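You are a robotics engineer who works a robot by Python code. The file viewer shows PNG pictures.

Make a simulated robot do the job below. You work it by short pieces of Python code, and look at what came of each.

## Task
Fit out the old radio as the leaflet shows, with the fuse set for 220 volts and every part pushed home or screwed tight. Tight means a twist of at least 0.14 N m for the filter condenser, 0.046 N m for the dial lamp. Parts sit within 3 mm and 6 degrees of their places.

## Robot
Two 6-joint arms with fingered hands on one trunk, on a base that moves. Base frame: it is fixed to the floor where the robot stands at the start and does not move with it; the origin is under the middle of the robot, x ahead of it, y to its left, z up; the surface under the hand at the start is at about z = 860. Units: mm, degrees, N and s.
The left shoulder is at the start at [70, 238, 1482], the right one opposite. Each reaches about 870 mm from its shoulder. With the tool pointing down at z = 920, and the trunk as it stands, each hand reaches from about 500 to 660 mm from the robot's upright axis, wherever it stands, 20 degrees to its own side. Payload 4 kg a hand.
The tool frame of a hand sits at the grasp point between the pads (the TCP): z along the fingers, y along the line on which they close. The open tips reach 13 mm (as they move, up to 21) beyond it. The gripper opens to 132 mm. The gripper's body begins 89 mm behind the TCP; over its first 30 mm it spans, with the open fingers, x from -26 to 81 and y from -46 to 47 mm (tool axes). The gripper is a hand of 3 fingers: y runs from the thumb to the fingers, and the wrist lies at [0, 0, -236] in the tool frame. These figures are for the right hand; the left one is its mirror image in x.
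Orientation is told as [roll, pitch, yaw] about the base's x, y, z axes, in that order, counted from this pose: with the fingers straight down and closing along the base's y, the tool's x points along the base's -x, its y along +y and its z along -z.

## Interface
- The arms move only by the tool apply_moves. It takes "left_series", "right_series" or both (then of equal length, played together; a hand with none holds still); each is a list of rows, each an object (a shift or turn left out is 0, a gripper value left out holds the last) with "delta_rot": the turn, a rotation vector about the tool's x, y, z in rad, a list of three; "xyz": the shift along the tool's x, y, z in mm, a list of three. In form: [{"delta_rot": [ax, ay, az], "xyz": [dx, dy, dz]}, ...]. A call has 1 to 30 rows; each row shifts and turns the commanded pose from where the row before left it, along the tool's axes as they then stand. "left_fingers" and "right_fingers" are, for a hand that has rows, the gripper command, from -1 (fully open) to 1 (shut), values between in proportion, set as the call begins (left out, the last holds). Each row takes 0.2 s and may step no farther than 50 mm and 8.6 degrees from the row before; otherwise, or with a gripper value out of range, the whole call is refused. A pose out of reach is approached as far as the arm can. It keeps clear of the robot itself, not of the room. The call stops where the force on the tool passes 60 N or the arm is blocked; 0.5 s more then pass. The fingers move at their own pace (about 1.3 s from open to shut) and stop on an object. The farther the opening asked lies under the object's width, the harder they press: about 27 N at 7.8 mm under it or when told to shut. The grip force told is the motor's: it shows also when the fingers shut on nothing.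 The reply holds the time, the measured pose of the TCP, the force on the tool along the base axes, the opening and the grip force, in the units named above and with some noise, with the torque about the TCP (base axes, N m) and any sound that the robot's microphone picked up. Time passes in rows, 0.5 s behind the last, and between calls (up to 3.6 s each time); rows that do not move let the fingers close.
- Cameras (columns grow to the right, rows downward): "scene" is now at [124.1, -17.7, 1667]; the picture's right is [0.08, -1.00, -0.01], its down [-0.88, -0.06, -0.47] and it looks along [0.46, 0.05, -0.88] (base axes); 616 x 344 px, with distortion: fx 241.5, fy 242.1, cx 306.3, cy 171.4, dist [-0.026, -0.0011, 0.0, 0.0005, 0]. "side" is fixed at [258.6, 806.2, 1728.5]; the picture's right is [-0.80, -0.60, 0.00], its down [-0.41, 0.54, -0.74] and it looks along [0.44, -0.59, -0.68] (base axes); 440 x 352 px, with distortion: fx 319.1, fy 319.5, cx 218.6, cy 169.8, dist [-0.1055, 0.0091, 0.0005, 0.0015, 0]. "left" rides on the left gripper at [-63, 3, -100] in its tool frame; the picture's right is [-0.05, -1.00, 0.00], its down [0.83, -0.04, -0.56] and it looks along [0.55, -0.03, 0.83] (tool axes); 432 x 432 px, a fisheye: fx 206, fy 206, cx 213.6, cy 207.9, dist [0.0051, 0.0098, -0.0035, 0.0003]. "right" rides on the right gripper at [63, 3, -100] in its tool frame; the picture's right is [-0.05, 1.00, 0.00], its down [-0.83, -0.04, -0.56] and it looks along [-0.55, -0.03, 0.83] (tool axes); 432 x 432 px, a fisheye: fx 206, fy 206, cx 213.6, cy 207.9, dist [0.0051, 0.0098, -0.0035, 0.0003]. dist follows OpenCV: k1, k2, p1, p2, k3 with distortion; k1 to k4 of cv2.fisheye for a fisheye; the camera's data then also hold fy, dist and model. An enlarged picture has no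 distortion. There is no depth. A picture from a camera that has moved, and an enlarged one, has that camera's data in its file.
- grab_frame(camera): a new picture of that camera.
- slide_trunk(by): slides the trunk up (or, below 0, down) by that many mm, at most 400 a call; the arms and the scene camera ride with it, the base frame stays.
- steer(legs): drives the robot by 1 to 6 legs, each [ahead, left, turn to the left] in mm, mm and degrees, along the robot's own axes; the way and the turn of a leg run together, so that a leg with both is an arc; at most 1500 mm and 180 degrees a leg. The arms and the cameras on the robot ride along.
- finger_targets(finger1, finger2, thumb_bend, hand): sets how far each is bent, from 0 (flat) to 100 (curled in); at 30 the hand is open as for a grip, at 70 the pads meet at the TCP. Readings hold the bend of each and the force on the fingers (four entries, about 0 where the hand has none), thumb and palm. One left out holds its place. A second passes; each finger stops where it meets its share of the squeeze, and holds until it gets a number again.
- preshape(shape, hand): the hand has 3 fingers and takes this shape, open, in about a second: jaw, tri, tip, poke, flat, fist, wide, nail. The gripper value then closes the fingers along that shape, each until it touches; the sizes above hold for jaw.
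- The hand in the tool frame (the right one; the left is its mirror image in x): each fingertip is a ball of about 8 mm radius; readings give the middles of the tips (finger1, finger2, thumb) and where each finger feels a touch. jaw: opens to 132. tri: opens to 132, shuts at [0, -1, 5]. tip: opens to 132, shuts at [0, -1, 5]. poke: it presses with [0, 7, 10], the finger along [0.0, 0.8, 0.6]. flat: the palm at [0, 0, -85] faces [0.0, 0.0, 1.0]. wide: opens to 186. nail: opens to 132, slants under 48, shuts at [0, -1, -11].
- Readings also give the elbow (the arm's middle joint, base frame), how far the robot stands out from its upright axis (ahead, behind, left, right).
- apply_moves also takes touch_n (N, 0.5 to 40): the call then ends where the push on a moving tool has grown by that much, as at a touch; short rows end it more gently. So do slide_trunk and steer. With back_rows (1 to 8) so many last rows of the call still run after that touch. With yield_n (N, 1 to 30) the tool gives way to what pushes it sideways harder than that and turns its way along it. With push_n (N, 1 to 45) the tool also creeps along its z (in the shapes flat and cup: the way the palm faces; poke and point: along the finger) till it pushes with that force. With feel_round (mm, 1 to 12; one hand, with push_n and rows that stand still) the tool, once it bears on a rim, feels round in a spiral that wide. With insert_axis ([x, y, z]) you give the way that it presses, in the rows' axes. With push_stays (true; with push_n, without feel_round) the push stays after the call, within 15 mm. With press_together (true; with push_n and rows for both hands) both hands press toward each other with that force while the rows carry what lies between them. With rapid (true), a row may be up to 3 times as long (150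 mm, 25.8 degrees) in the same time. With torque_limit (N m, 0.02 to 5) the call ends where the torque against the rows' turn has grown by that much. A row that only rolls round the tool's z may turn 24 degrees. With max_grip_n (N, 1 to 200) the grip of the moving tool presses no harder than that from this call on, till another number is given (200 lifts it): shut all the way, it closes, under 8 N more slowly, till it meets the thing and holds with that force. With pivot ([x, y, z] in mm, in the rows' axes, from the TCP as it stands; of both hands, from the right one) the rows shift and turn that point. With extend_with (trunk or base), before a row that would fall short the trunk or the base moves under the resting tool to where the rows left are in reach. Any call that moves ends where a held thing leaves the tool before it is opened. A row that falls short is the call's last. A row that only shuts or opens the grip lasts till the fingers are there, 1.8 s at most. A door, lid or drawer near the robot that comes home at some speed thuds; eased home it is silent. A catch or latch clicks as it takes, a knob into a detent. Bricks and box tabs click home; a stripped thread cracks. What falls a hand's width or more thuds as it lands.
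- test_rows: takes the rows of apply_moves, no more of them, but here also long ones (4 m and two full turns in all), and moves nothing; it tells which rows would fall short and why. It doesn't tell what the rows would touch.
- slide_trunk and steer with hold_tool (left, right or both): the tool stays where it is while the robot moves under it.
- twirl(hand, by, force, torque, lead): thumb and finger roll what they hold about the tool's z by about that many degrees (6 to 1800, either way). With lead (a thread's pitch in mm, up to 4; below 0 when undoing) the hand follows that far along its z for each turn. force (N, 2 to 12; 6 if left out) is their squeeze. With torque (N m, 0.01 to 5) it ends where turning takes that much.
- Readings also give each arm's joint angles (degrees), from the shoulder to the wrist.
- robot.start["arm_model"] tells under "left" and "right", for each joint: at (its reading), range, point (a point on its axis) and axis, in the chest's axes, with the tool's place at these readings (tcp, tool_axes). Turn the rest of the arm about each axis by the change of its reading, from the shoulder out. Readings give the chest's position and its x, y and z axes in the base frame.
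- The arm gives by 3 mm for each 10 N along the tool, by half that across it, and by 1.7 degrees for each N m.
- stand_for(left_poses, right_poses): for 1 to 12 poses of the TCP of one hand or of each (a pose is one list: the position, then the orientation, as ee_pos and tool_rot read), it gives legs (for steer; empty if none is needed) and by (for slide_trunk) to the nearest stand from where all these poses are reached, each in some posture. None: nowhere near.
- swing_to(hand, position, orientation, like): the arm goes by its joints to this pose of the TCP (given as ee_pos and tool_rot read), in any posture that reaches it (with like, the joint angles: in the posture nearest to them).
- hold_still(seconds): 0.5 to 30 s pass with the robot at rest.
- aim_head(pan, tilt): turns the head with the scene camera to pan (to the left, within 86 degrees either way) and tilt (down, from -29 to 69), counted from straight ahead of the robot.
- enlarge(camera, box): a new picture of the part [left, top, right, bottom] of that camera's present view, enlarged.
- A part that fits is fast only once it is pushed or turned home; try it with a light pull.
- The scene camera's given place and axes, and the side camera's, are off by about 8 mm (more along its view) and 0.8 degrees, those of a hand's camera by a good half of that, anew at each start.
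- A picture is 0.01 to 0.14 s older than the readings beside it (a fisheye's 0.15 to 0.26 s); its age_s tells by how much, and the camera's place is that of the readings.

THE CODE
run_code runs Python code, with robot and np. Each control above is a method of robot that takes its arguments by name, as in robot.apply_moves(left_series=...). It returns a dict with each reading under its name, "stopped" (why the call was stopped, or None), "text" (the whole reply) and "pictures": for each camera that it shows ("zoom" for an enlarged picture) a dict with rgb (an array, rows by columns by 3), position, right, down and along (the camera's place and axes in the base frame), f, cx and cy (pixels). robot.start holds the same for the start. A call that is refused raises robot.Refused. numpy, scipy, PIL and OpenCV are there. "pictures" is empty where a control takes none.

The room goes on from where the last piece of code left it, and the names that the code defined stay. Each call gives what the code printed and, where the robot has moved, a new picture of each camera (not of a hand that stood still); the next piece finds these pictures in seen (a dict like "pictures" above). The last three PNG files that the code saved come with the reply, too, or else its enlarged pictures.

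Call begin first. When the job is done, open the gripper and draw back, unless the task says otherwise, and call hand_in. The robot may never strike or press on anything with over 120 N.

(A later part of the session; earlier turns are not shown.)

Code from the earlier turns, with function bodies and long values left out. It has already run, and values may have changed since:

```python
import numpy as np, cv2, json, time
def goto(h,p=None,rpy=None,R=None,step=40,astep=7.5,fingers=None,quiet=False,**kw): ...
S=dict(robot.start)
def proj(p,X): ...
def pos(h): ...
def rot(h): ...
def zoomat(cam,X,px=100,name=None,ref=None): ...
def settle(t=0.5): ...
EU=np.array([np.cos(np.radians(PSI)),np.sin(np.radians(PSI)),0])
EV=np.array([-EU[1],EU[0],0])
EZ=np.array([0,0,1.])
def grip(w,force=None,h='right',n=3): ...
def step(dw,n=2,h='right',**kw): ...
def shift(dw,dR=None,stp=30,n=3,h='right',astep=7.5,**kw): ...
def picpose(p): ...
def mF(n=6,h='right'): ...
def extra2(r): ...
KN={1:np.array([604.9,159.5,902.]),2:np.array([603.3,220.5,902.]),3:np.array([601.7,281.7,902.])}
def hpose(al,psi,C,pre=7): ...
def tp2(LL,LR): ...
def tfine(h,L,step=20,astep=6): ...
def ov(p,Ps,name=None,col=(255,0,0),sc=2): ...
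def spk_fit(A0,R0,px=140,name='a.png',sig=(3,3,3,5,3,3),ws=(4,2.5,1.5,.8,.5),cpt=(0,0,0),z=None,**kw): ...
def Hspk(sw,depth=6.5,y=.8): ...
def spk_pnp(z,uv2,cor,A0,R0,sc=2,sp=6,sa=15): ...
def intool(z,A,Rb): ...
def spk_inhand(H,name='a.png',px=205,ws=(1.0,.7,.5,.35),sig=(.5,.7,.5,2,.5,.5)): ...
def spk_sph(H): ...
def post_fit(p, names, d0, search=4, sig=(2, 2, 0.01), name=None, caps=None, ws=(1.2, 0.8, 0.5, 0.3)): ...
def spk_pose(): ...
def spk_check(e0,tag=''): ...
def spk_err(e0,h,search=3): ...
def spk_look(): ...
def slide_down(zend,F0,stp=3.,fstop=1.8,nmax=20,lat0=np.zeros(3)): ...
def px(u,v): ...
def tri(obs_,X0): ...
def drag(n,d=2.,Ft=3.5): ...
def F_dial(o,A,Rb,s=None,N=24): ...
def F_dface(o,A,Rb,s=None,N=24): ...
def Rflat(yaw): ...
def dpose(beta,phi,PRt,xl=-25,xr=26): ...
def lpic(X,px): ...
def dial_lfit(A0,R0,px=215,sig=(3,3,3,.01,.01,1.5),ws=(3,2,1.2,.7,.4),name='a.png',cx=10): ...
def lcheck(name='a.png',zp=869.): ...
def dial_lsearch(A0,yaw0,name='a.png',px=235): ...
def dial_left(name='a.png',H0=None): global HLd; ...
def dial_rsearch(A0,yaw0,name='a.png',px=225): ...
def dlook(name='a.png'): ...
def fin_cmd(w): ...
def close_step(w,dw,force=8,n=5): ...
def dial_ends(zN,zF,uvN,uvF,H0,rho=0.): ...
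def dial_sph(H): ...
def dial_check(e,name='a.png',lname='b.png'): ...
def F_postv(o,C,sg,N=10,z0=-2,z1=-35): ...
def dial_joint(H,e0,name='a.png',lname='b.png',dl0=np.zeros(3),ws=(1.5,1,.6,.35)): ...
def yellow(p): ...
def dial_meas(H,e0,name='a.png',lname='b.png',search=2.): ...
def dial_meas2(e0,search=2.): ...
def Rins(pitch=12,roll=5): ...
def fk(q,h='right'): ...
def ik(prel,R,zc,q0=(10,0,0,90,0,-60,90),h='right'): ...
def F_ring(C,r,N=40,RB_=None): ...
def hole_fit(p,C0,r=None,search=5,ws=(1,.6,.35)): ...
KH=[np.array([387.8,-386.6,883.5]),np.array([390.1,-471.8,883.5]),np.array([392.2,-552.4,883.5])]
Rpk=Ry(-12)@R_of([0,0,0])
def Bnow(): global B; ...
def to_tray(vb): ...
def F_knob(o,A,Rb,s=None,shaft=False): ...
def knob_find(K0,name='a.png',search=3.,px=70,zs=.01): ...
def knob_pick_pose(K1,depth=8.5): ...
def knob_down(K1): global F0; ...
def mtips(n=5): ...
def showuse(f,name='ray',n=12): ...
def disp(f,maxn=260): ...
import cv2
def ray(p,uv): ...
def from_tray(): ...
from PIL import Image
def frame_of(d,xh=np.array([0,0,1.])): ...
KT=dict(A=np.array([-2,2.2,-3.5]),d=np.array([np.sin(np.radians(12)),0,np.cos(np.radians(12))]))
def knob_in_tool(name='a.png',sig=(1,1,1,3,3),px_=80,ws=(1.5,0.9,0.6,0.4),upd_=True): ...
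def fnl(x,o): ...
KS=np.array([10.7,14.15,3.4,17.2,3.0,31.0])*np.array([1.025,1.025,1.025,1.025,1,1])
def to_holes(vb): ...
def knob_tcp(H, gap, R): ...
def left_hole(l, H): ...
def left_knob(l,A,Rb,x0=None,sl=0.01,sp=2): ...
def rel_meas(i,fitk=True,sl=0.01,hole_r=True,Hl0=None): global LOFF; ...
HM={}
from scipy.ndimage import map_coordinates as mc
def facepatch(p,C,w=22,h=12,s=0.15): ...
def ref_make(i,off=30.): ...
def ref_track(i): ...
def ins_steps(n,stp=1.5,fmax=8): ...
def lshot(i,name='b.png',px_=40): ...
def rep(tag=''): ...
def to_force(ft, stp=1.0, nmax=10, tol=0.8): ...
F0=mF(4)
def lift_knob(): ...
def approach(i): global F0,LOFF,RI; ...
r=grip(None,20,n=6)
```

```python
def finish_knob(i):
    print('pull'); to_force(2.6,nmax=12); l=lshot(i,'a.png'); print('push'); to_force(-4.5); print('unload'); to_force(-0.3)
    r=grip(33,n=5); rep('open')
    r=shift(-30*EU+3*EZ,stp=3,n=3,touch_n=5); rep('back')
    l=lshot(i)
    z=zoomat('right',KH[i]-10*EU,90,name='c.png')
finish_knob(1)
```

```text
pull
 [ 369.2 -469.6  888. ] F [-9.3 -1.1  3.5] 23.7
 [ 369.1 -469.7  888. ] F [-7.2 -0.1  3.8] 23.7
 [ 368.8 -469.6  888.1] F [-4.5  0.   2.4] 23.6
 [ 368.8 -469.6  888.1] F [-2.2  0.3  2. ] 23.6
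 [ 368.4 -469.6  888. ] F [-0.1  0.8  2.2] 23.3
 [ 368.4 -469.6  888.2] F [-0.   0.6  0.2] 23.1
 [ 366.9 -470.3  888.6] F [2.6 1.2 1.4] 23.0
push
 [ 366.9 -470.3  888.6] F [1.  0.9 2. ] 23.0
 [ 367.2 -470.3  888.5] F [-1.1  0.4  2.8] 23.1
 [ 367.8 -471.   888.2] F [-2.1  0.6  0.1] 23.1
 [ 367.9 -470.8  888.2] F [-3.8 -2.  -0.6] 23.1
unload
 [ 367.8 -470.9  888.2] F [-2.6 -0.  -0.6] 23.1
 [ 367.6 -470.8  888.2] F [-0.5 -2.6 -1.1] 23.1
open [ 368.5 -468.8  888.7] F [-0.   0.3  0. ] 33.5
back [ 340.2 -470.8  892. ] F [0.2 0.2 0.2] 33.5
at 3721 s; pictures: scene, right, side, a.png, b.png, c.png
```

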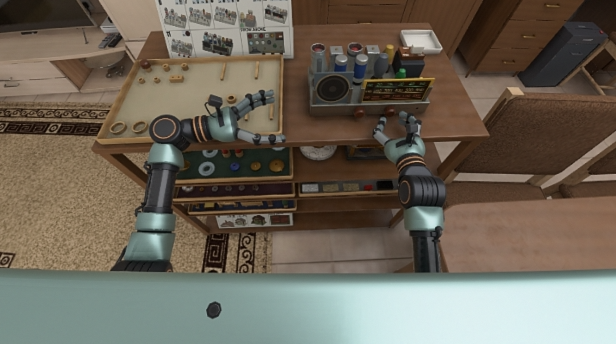

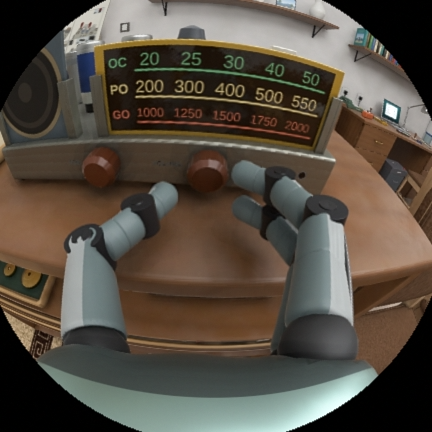

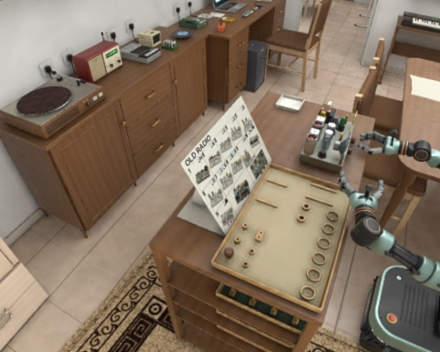

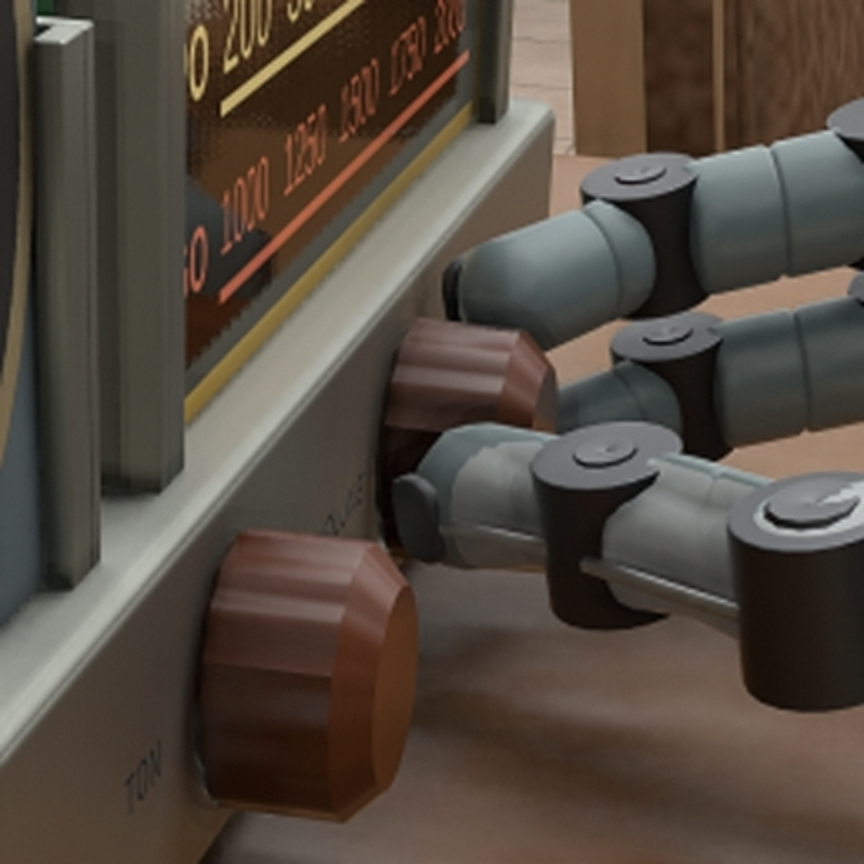

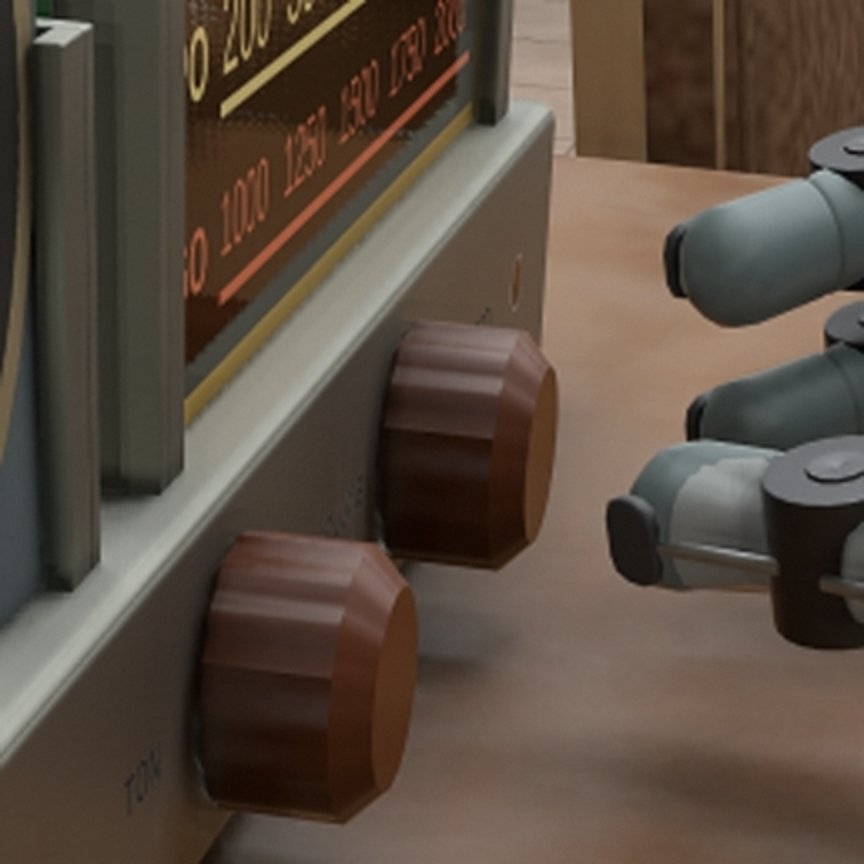

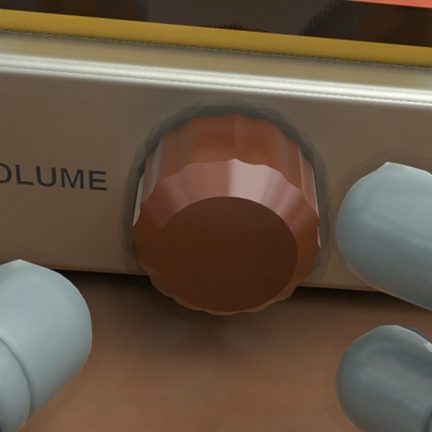

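```python
r=shift(-15*EU+15*EZ,stp=6,n=1)
to_tray(KN[3][1]+255)
r=grip(34,n=3)
goto('right',knob_pick_pose(KN[3])+[0,0,45],R=Rpk,step=20,quiet=True); settle(0.5)
K1,P,R=knob_find(KN[3],'a.png',search=5,px=70)
```

```text
every row is in reach [('table', 29.6), ('chassis', 51.4), ('dial', 56.0)]
base [-224.3   537.91    0.2 ]
base [-26.67 533.44   0.  ]
every row is in reach
right t 3746.1 pos [ 561.9  284.9 1008.8] rot [ -0.2 -12.1   0.2] F [ 0.1  0.4 -0.1] M [-0.01 -0.02  0.02] w 33.5 g 0.1 stop None
[25.2, 2.0, 0.0, 84.4, 1.8, -97.4, -90.3]
knob [602.32 283.47 899.5 ] [-0.01  0.53] in tool [10.41  5.81 42.73]
at 3749 s; pictures: scene, right, left, side, a.png
```

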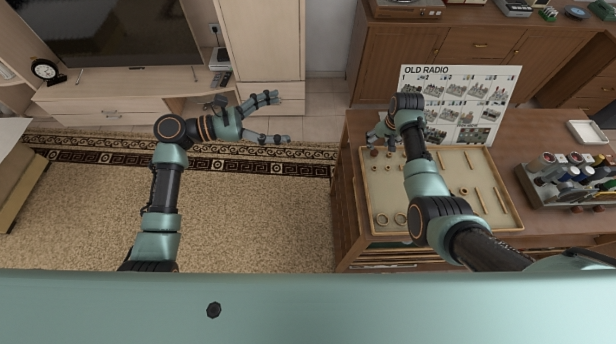

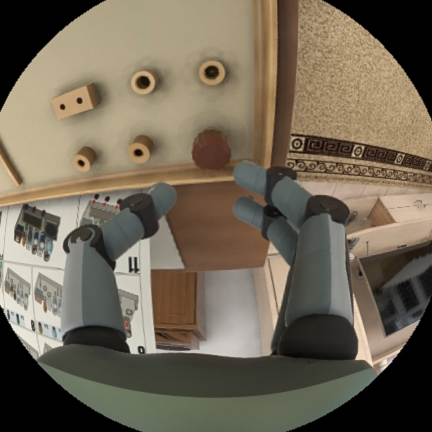

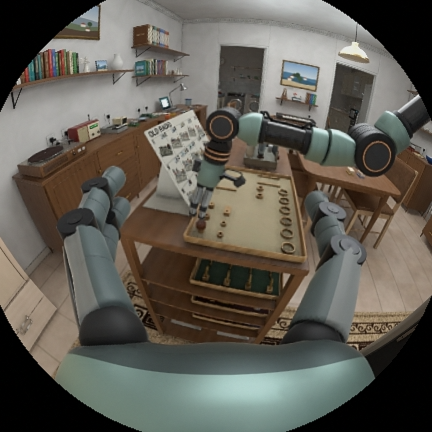

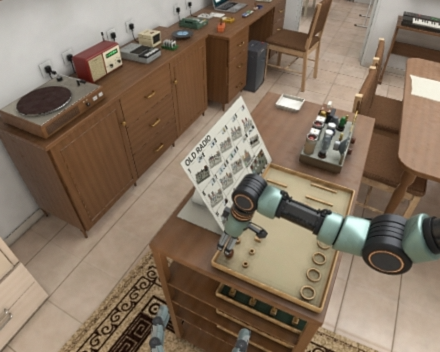

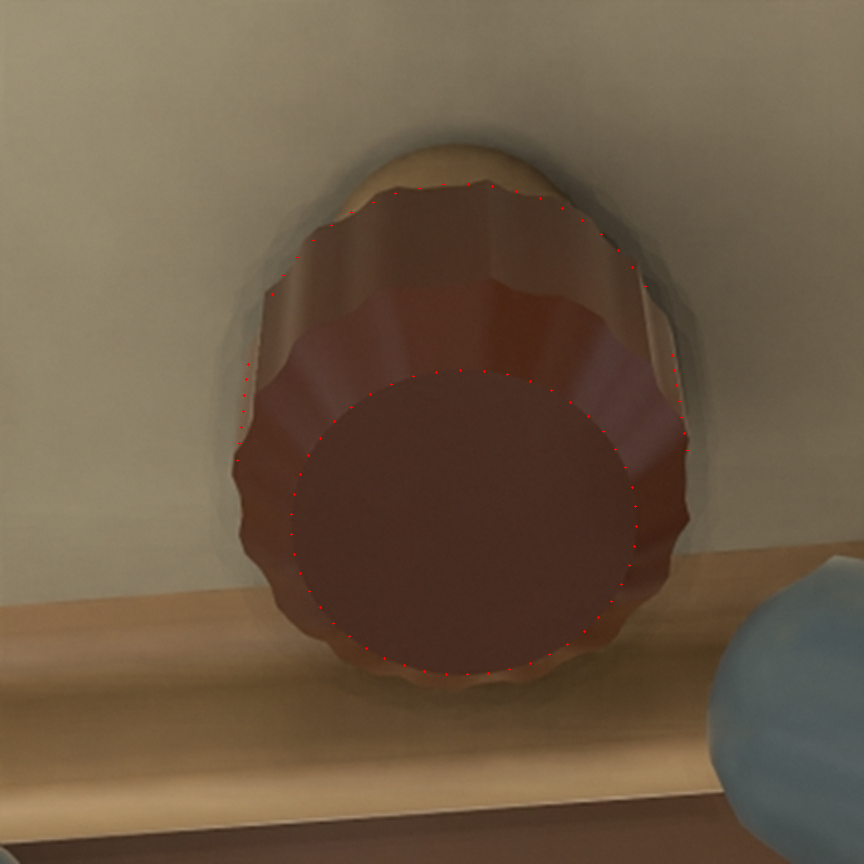

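```python
K1=knob_down(K1)
```

```text
[0.09 0.33 0.35]
knob [602.25 283.89 899.5 ] [-0.08  0.32] in tool [-1.49  4.04 -3.29]
err [-0.2   1.47 -0.35]
knob [602.18 283.85 899.5 ] [-0.1   0.27] in tool [-1.43  4.   -3.3 ]
err [-0.26  1.43 -0.35]
at 3757 s; pictures: scene, right, side, a.png
```

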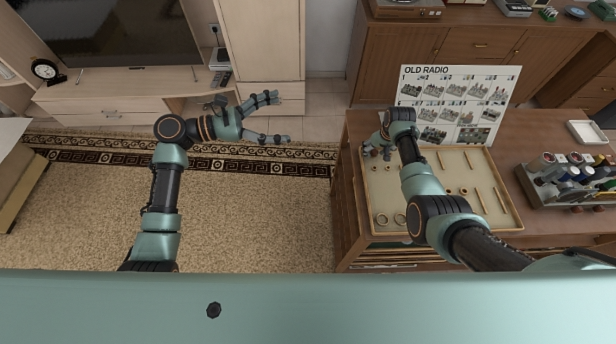

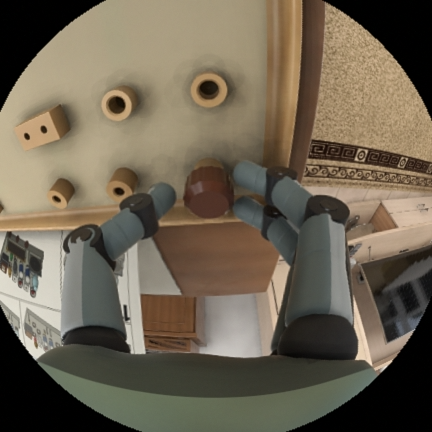

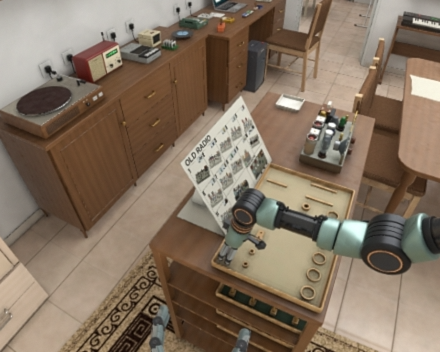

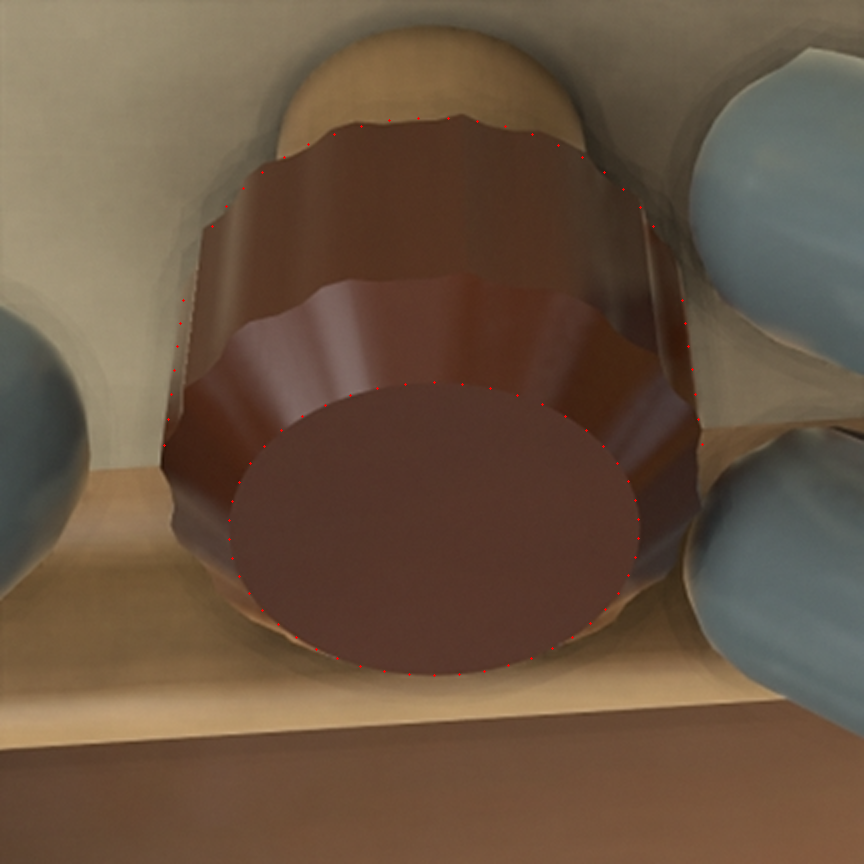

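```python
r=shift([-0.2,0.9,0],stp=1,n=5)
K1,P,R=knob_find(K1,'a.png',search=1.5,px=80)
F0=mF(4)
r=grip(None,5,n=8); print(S['right_width'],S['right_finger forces'],S['right_fingertips'],(mF(3)-F0).round(1))
r=grip(None,20,n=4); print(S['right_width'],S['right_finger forces'],S['right_fingertips'],S.get('right_touch'),(mF(3)-F0).round(1))
KT['A']=np.array([-1.8,3.0,-3.5]);KT['d']=np.array([np.sin(np.radians(11)),0,np.cos(np.radians(11))])
z=knob_in_tool()
```

```text
knob [601.58 283.96 899.5 ] [-0.16 -0.15] in tool [-1.23  2.37 -4.07]
25.0 [2.1, 1.9, 0.0, 0.0, 4.1, 0.0] [[12.0, 19.0, 5.1], [-12.1, 20.5, 5.2], [0.6, -21.2, 4.2]] [ 0.2 -0.  -0.3]
24.2 [8.4, 8.9, 0.0, 0.0, 17.0, 0.0] [[11.9, 18.2, 4.5], [-12.1, 18.8, 4.5], [0.5, -19.1, 2.9]] [[8.9, 14.3, 4.9], [-9.0, 14.2, 3.9], [-1.1, -13.5, 3.4]] [-0.1  0.  -0.4]
knob in tool [-1.76  3.3  -4.09] dir [ 0.2  -0.03  0.98] pitch 11.6 side -1.5 tip [ 4.1   2.54 24.51]
at 3764 s; pictures: scene, right, side, a.png
```

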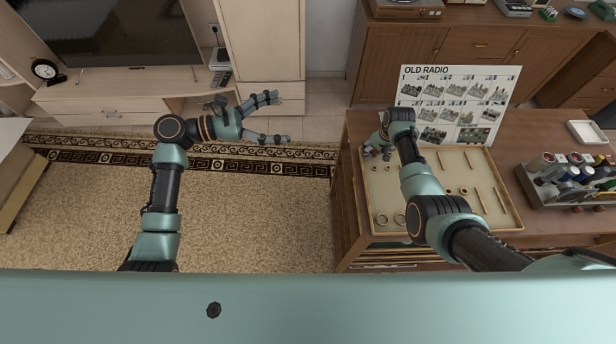

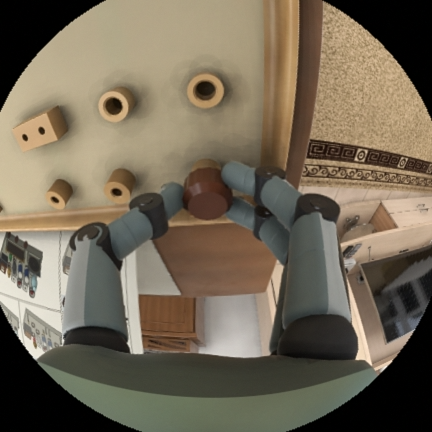

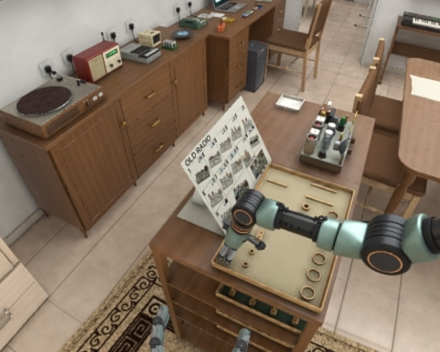

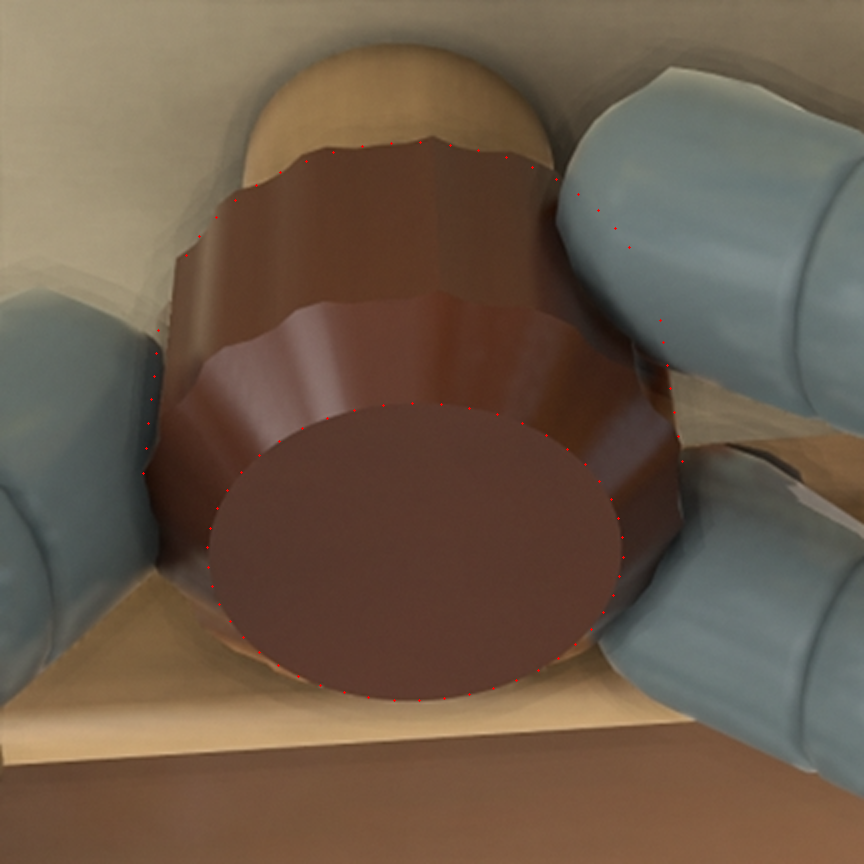

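```python
lift_knob()
from_tray()
to_holes(-222)
z=knob_in_tool()
print(S['right_elbow'])
tl=pos('left')+np.array(S['left_fingertips'])@rot('left').T; print((tl-[0,0,250]).round(0))
```

```text
24.2 19.1
[ 0.05 -0.1   0.1 ]
[ 0.19 -0.31 -0.07]
[597.78 282.06 943.5 ] 23.1 20.3
[25.4, 2.4, 0.0, 84.2, 2.8, -97.6, 88.5]
every row is in reach
[ 492.88  268.87 1178.3 ] [-20.4, 13.6, 0.0, 133.2, -3.6, -35.1, 98.2] 23.2
base [-215.69  535.95   -0.1 ]
base [-207.9  -214.23    0.  ]
[-207.9  -214.23    0.  ] [ 312.59 -481.37 1179.  ] [ 314.49 -144.11 1198.4 ]
knob in tool [-1.81  3.19 -3.7 ] dir [ 0.18 -0.03  0.98] pitch 10.4 side -1.5 tip [ 3.45  2.42 25.02]
[-145.8, -512.6, 1128.7]
[[ 382. -132.  960.]
 [ 382. -131.  937.]
 [ 249. -166.  948.]]
at 3792 s; pictures: scene, right, left, side, a.png
```

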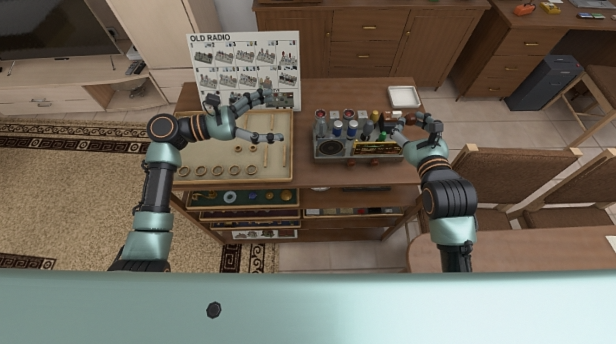

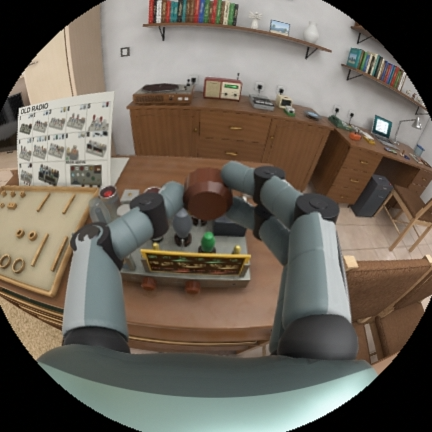

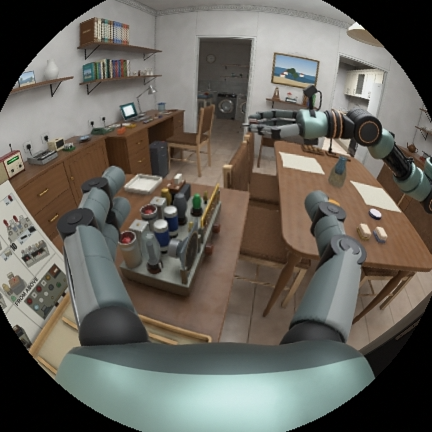

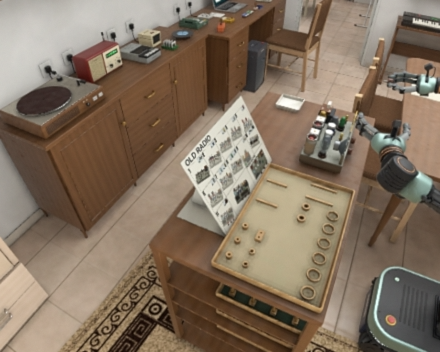

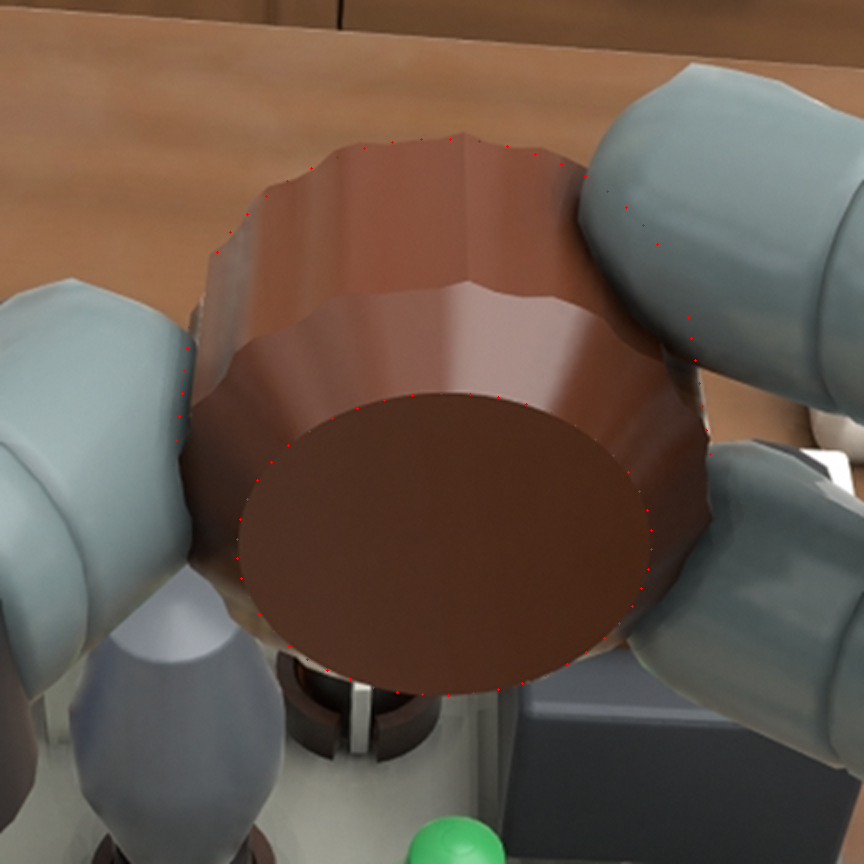

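```python
approach(2)
print(S['right_elbow'])
LOFF=np.array([-1.5,0.5])
D,P=rel_meas(2)
```

```text
None [ 313.81 -482.66  927.8 ] [ 313.85 -144.32  948.8 ] [-143.8, -522.1, 880.9] [-172.0, -258.7, 1191.2]
[ 337.33 -551.36  884.34] [ 1.    0.05 -0.01]
every row is in reach
[ 338.21 -553.02  886.6 ] [-19.8, 29.2, 0.0, 121.2, -12.5, -23.4, 121.3] [ 0.07 -0.14 -0.25]
[-117.5, -630.8, 915.8]
knob in tool [-1.68  3.11 -4.  ] dir [ 0.18 -0.03  0.98] pitch 10.2 side -1.9 tip [ 3.5   2.13 24.72]
P [ 337.2 -550.8  885.1] right D [27.37  0.57 -0.47] r 3.53 | left D [24.87  0.57 -6.72] x [-2.56  0.34  2.72  0.  ] Hl-H [-5.1  1.2 -5.5] dir yaw,pitch [ 1.7 -3.1]
at 3801 s; pictures: scene, right, left, side, a.png, c.png, b.png
```

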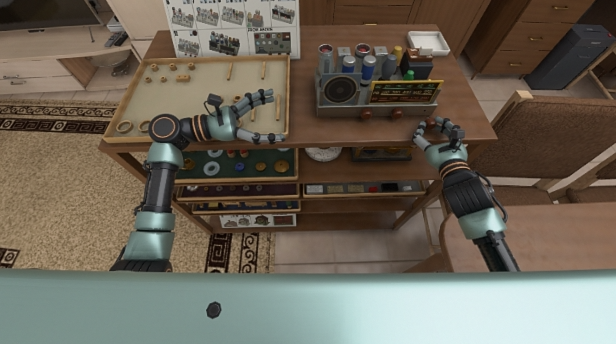

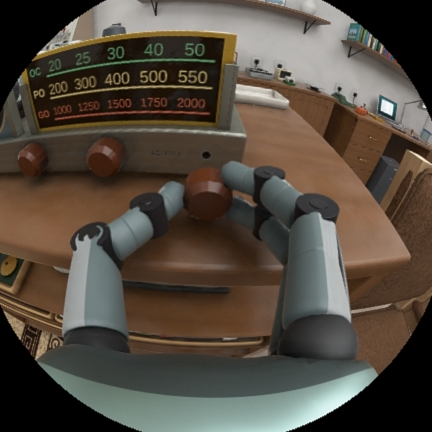

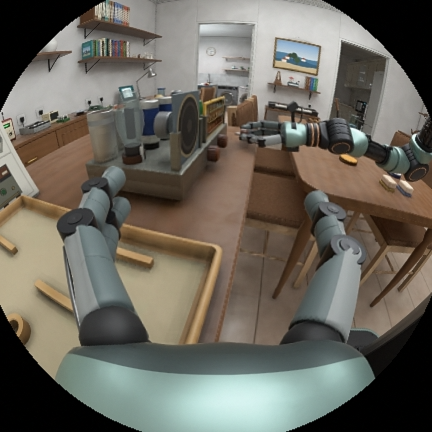

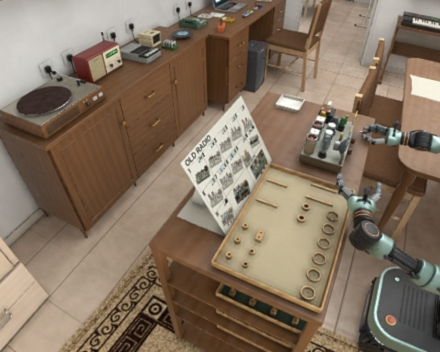

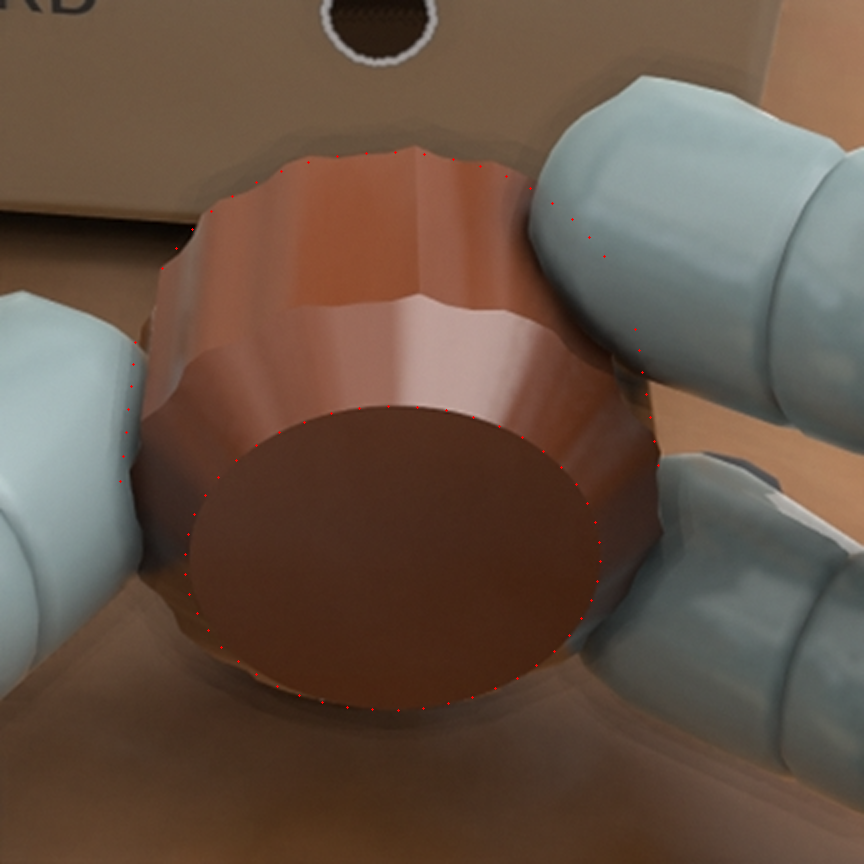

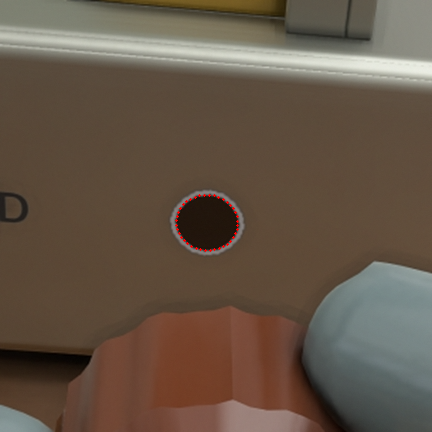

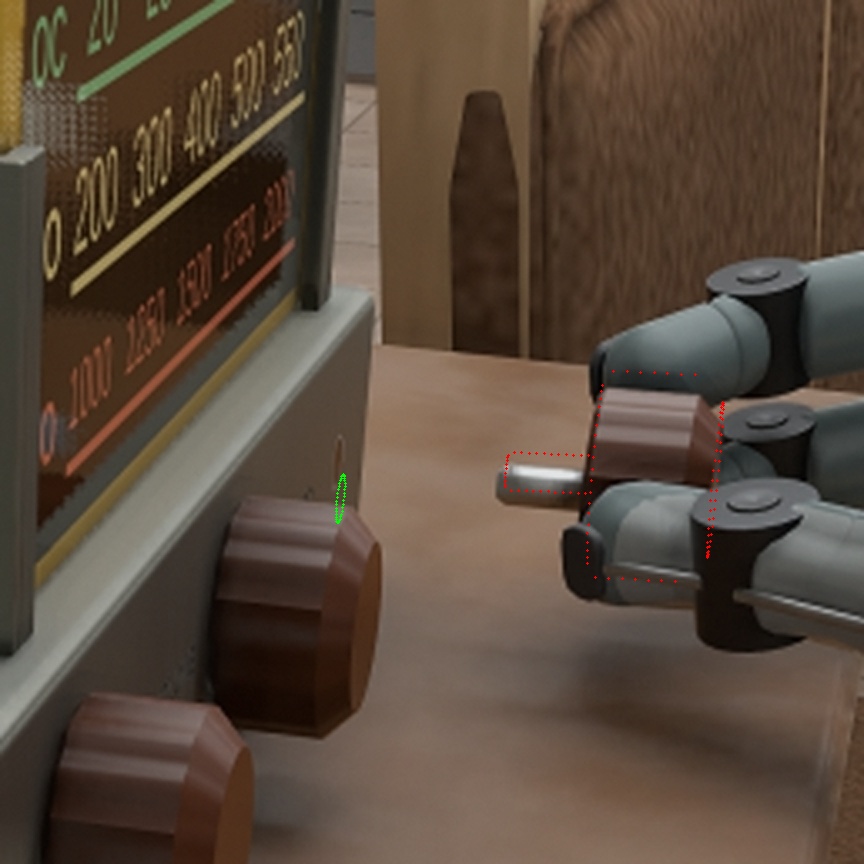

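```python
HOFF=np.array([-4.6,0.5])
def left_hole(l,H,s=1.6):
    global HOFF
    im=cv2.GaussianBlur(l['rgb'].astype(np.float32).mean(2),(0,0),0.8)
    a=np.linspace(0,2*np.pi,40,endpoint=False)
    C=3.5*(np.outer(np.cos(a),EV)+np.outer(np.sin(a),EZ))
    H=H.copy();H[2]=883.5
    def sc(du,dz):
        uv=proj(l,H+du*EU+dz*EZ+C)
        return mc(im,[uv[:,1],uv[:,0]],order=1).mean()-0.5*(mc(im,[uv[:,1],uv[:,0]-3],order=1).mean()+mc(im,[uv[:,1],uv[:,0]+3],order=1).mean())
    cs=[(HOFF[0]+i,HOFF[1]+j) for i in np.arange(-s,s+.01,0.1) for j in np.arange(-s,s+.01,0.1)]
    c=cs[int(np.argmax([sc(*c) for c in cs]))]
    HOFF=np.array(c)
    return H+c[0]*EU+c[1]*EZ,H+c[0]*EU+c[1]*EZ+C
LOFF=np.array([-1.2,-1.9])
D,P=rel_meas(2,fitk=False)
```

```text
P [ 337.2 -550.8  885.1] right D [27.37  0.57 -0.47] r 3.53 | left D [24.61  0.57  0.81] x [-1.34 -1.65  0.69  0.  ] Hl-H [-4.1  1.2  0. ] dir yaw,pitch [ 1.7 -1.1]
at 3801 s; pictures: c.png, b.png
```

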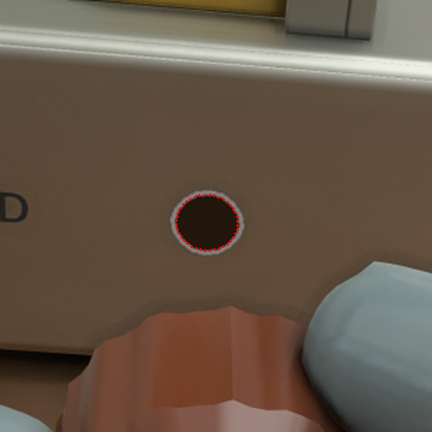

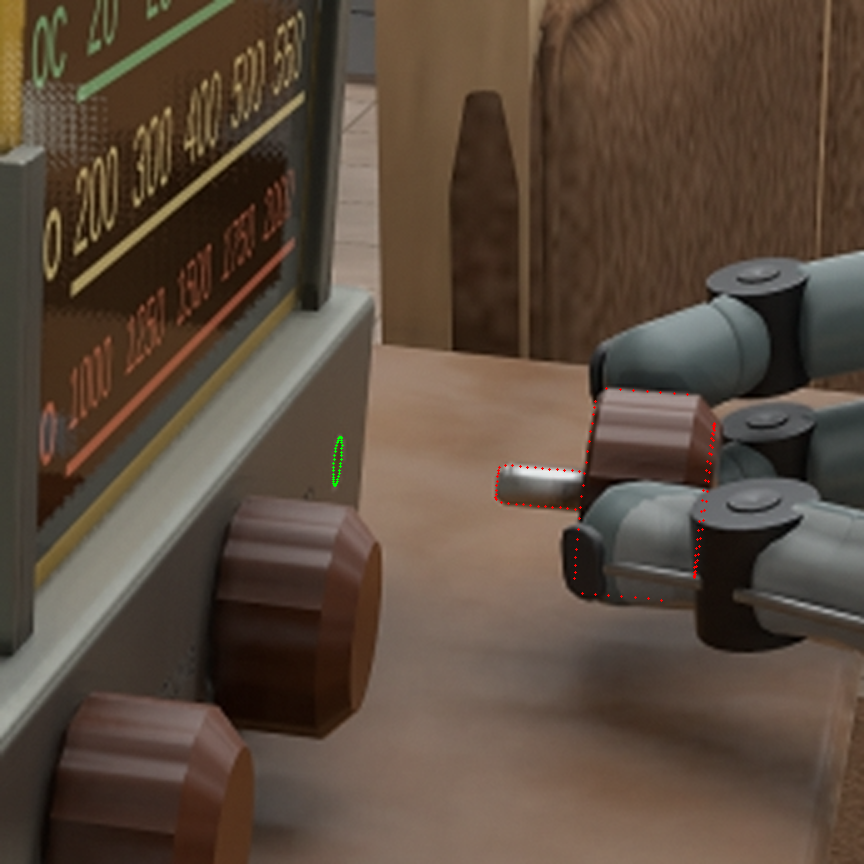

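```python
pt_=ref_make(2,33)
r=shift(15.5*EU+0.5*EV+0.8*EZ,stp=1.5,n=6,touch_n=4); extra2(r); print(mF(4)-F0)
ref_track(2)
D,P=rel_meas(2,fitk=False,hole_r=False)
print(S['right_elbow'])
```

```text
[-0.13 -0.14  0.4 ]
ref 0.97 dv,dz -2.4 0.6
P [ 351.2 -551.9  887.5] right D [13.45 -0.41 -2.31] r 0 | left D [ 9.6  -0.41  0.23] x [-1.25 -2.01  2.5   0.  ] Hl-H [-5.1 -1.2  1.5] dir yaw,pitch [ 1.8 -3. ]
[-102.4, -618.5, 906.0]
at 3806 s; pictures: scene, right, side, b.png
```

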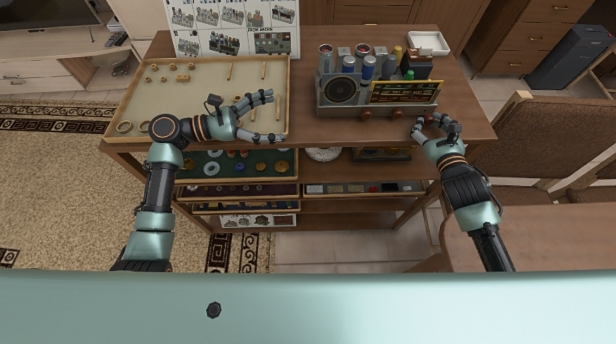

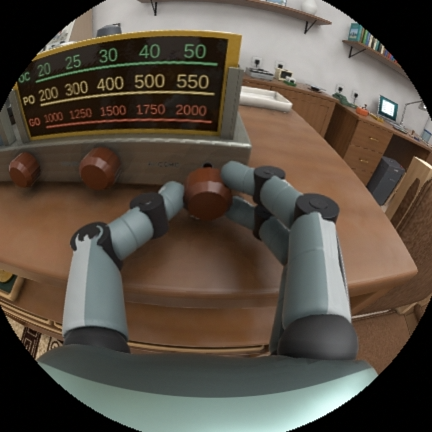

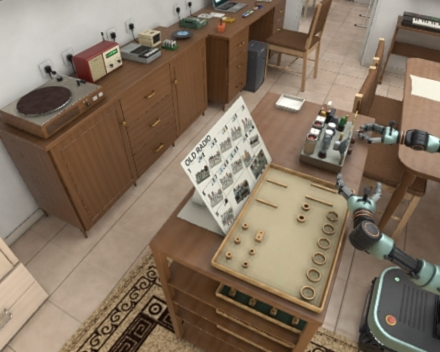

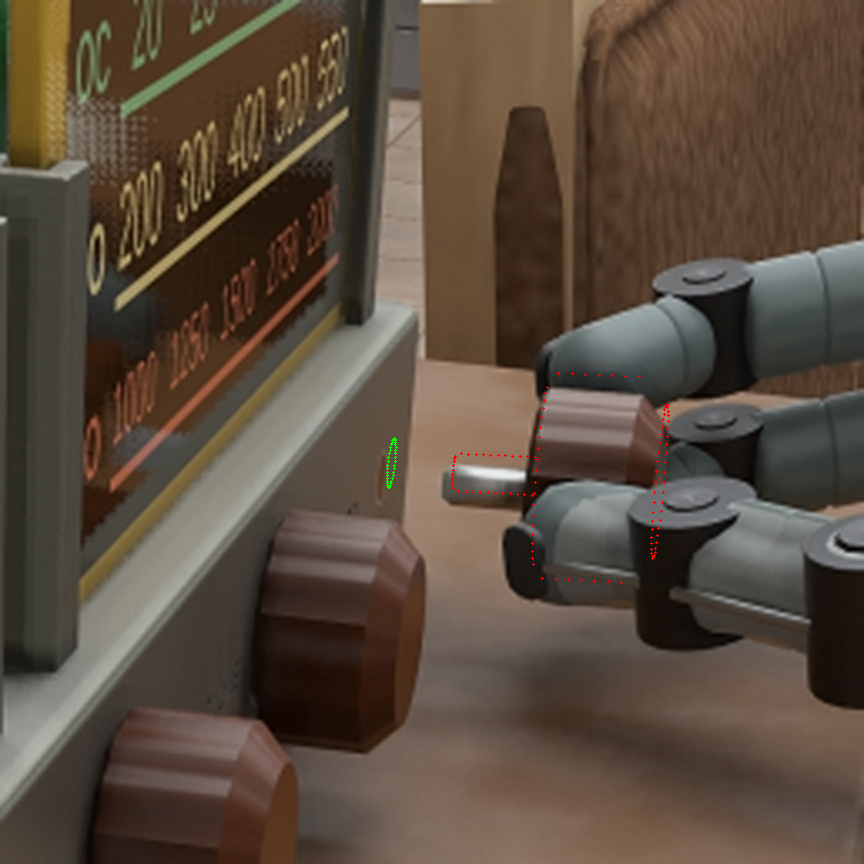

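```python
HOFF=HOFF+[1.4,-2.0];LOFF=LOFF+[1.4,-2.0]
D,P=rel_meas(2,fitk=False,hole_r=False)
```

```text
P [ 351.2 -551.9  887.5] right D [13.45 -0.41 -2.31] r 0 | left D [10.87 -0.41 -1.86] x [ 0.18 -3.51 -3.56  0.  ] Hl-H [-2.4 -1.1 -2.1] dir yaw,pitch [1.8 3.1]
at 3806 s; pictures: b.png
```

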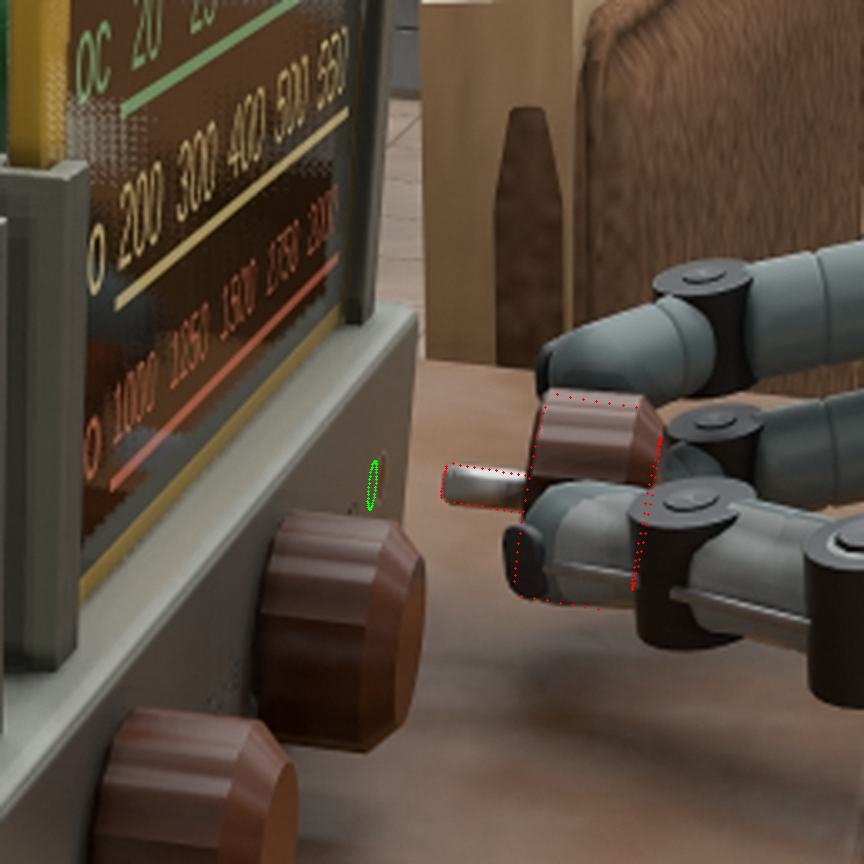

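```python
r=shift(6.3*EU-0.3*EV+0.2*EZ,stp=1.0,n=5,touch_n=3); extra2(r); print(mF(4)-F0)
ref_track(2)
z=zoomat('right',KH[2],60);P,R=picpose(z)
T=P+R@(KT['A']+KS[5]*KT['d']);Dr=HM[2]-T;print(P.round(1),np.round([Dr@EU,Dr@EV,Dr@EZ],2))
l=lpic(KH[2]-8*EU,24); im=Image.fromarray(np.clip(l['rgb'].astype(float)*1.5,0,255).astype(np.uint8)).resize((864,864),Image.BICUBIC)
from PIL import ImageDraw
dr=ImageDraw.Draw(im)
for dz in (-8,8):
    q=proj(l,[KH[2]+dz*EZ+15*EU,KH[2]+dz*EZ-25*EU])*2; dr.line([tuple(q[0]),tuple(q[1])],fill=(0,255,0)); print(q)
im.save('b.png')
```

```text
[-0.29  0.47  0.14]
ref 0.99 dv,dz -0.9 -0.6
[ 359.5 -549.9  885.1] [ 5.04 -0.67 -1.15]
[[289.23 490.54]
 [541.48 519.49]]
[[295.57 383.54]
 [552.68 411.66]]
at 3809 s; pictures: scene, right, side, b.png
```

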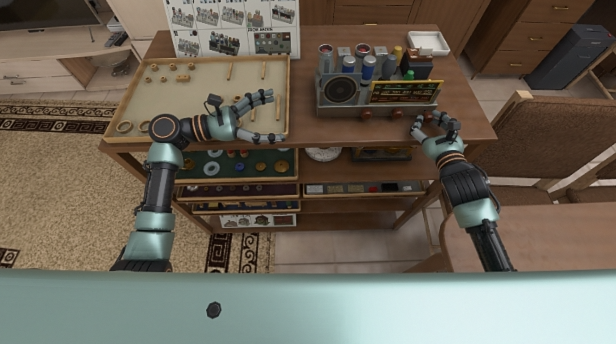

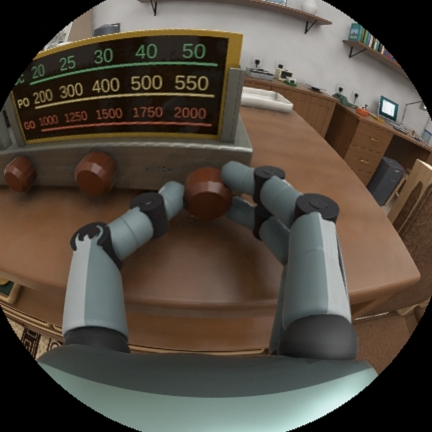

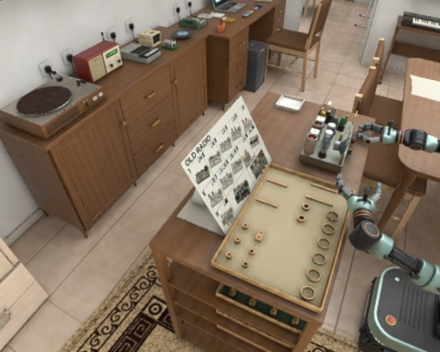

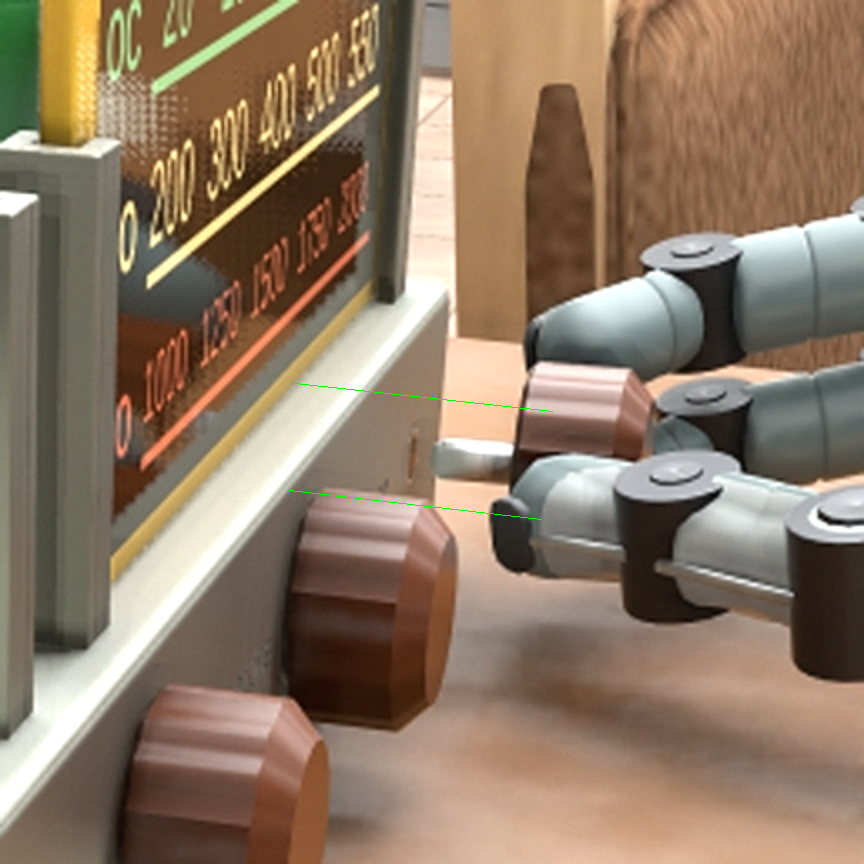

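```python
r=step(1.0*EU-0.5*EV,n=3)
ins_steps(13,stp=1.3,fmax=3.5)
print(S['right_fingertips'],S['right_finger forces'],S.get('right_touch'))
l=lshot(2)
```

```text
0 [ 361.3 -550.6  885.7] F [-0.1  0.2 -0.2] M [-0.03  0.   -0.01] 23.2 None None
1 [ 361.1 -551.   886.6] F [-0.1  0.4 -0. ] M [ 0.    0.   -0.01] 23.2 None None
2 [ 363.7 -552.2  885.2] F [-0.7  0.8 -0. ] M [0.   0.03 0.01] 23.2 None None
3 [ 365.4 -551.2  886. ] F [-0.7  0.5 -0.1] M [ 0.03 -0.    0.04] 23.2 None None
4 [ 367.3 -551.7  886.2] F [-0.7  1.7 -1. ] M [0.03 0.04 0.01] 23.2 None None
5 [ 366.5 -551.   886.7] F [-1.4  1.8 -1.5] M [0.   0.03 0.07] 23.2 None None
6 [ 368.4 -549.6  886.3] F [-1.1  1.8 -1.7] M [0.01 0.05 0.03] 23.2 None None
7 [ 372.4 -549.2  886.5] F [-0.3  0.1 -1.2] M [ 0.02  0.03 -0.02] 23.2 None None
8 [ 371.8 -549.1  885.5] F [-0.1  0.5  0.2] M [-0.02  0.01  0.02] 23.2 None None
9 [ 373.2 -549.3  885.7] F [-1.5  0.9 -0.7] M [ 0.02  0.01 -0.02] 23.2 None None
10 [ 373.2 -549.3  885.7] F [-2.1  0.9 -1. ] M [ 0.05 -0.02 -0.02] 23.2 None None
11 [ 372.7 -550.1  885.8] F [-5.4  0.6 -0. ] M [ 0.02 -0.07 -0.08] 23.2 None None
[[11.9, 18.2, 4.5], [-12.1, 18.8, 4.5], [-0.3, -19.0, 2.7]] [14.6, 9.5, 0.0, 0.0, 19.2, 0.1] [[10.7, 14.3, 7.3], [-9.5, 13.1, 3.9], [-1.0, -13.1, 4.3]]
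at 3829 s; pictures: scene, right, side, b.png
```

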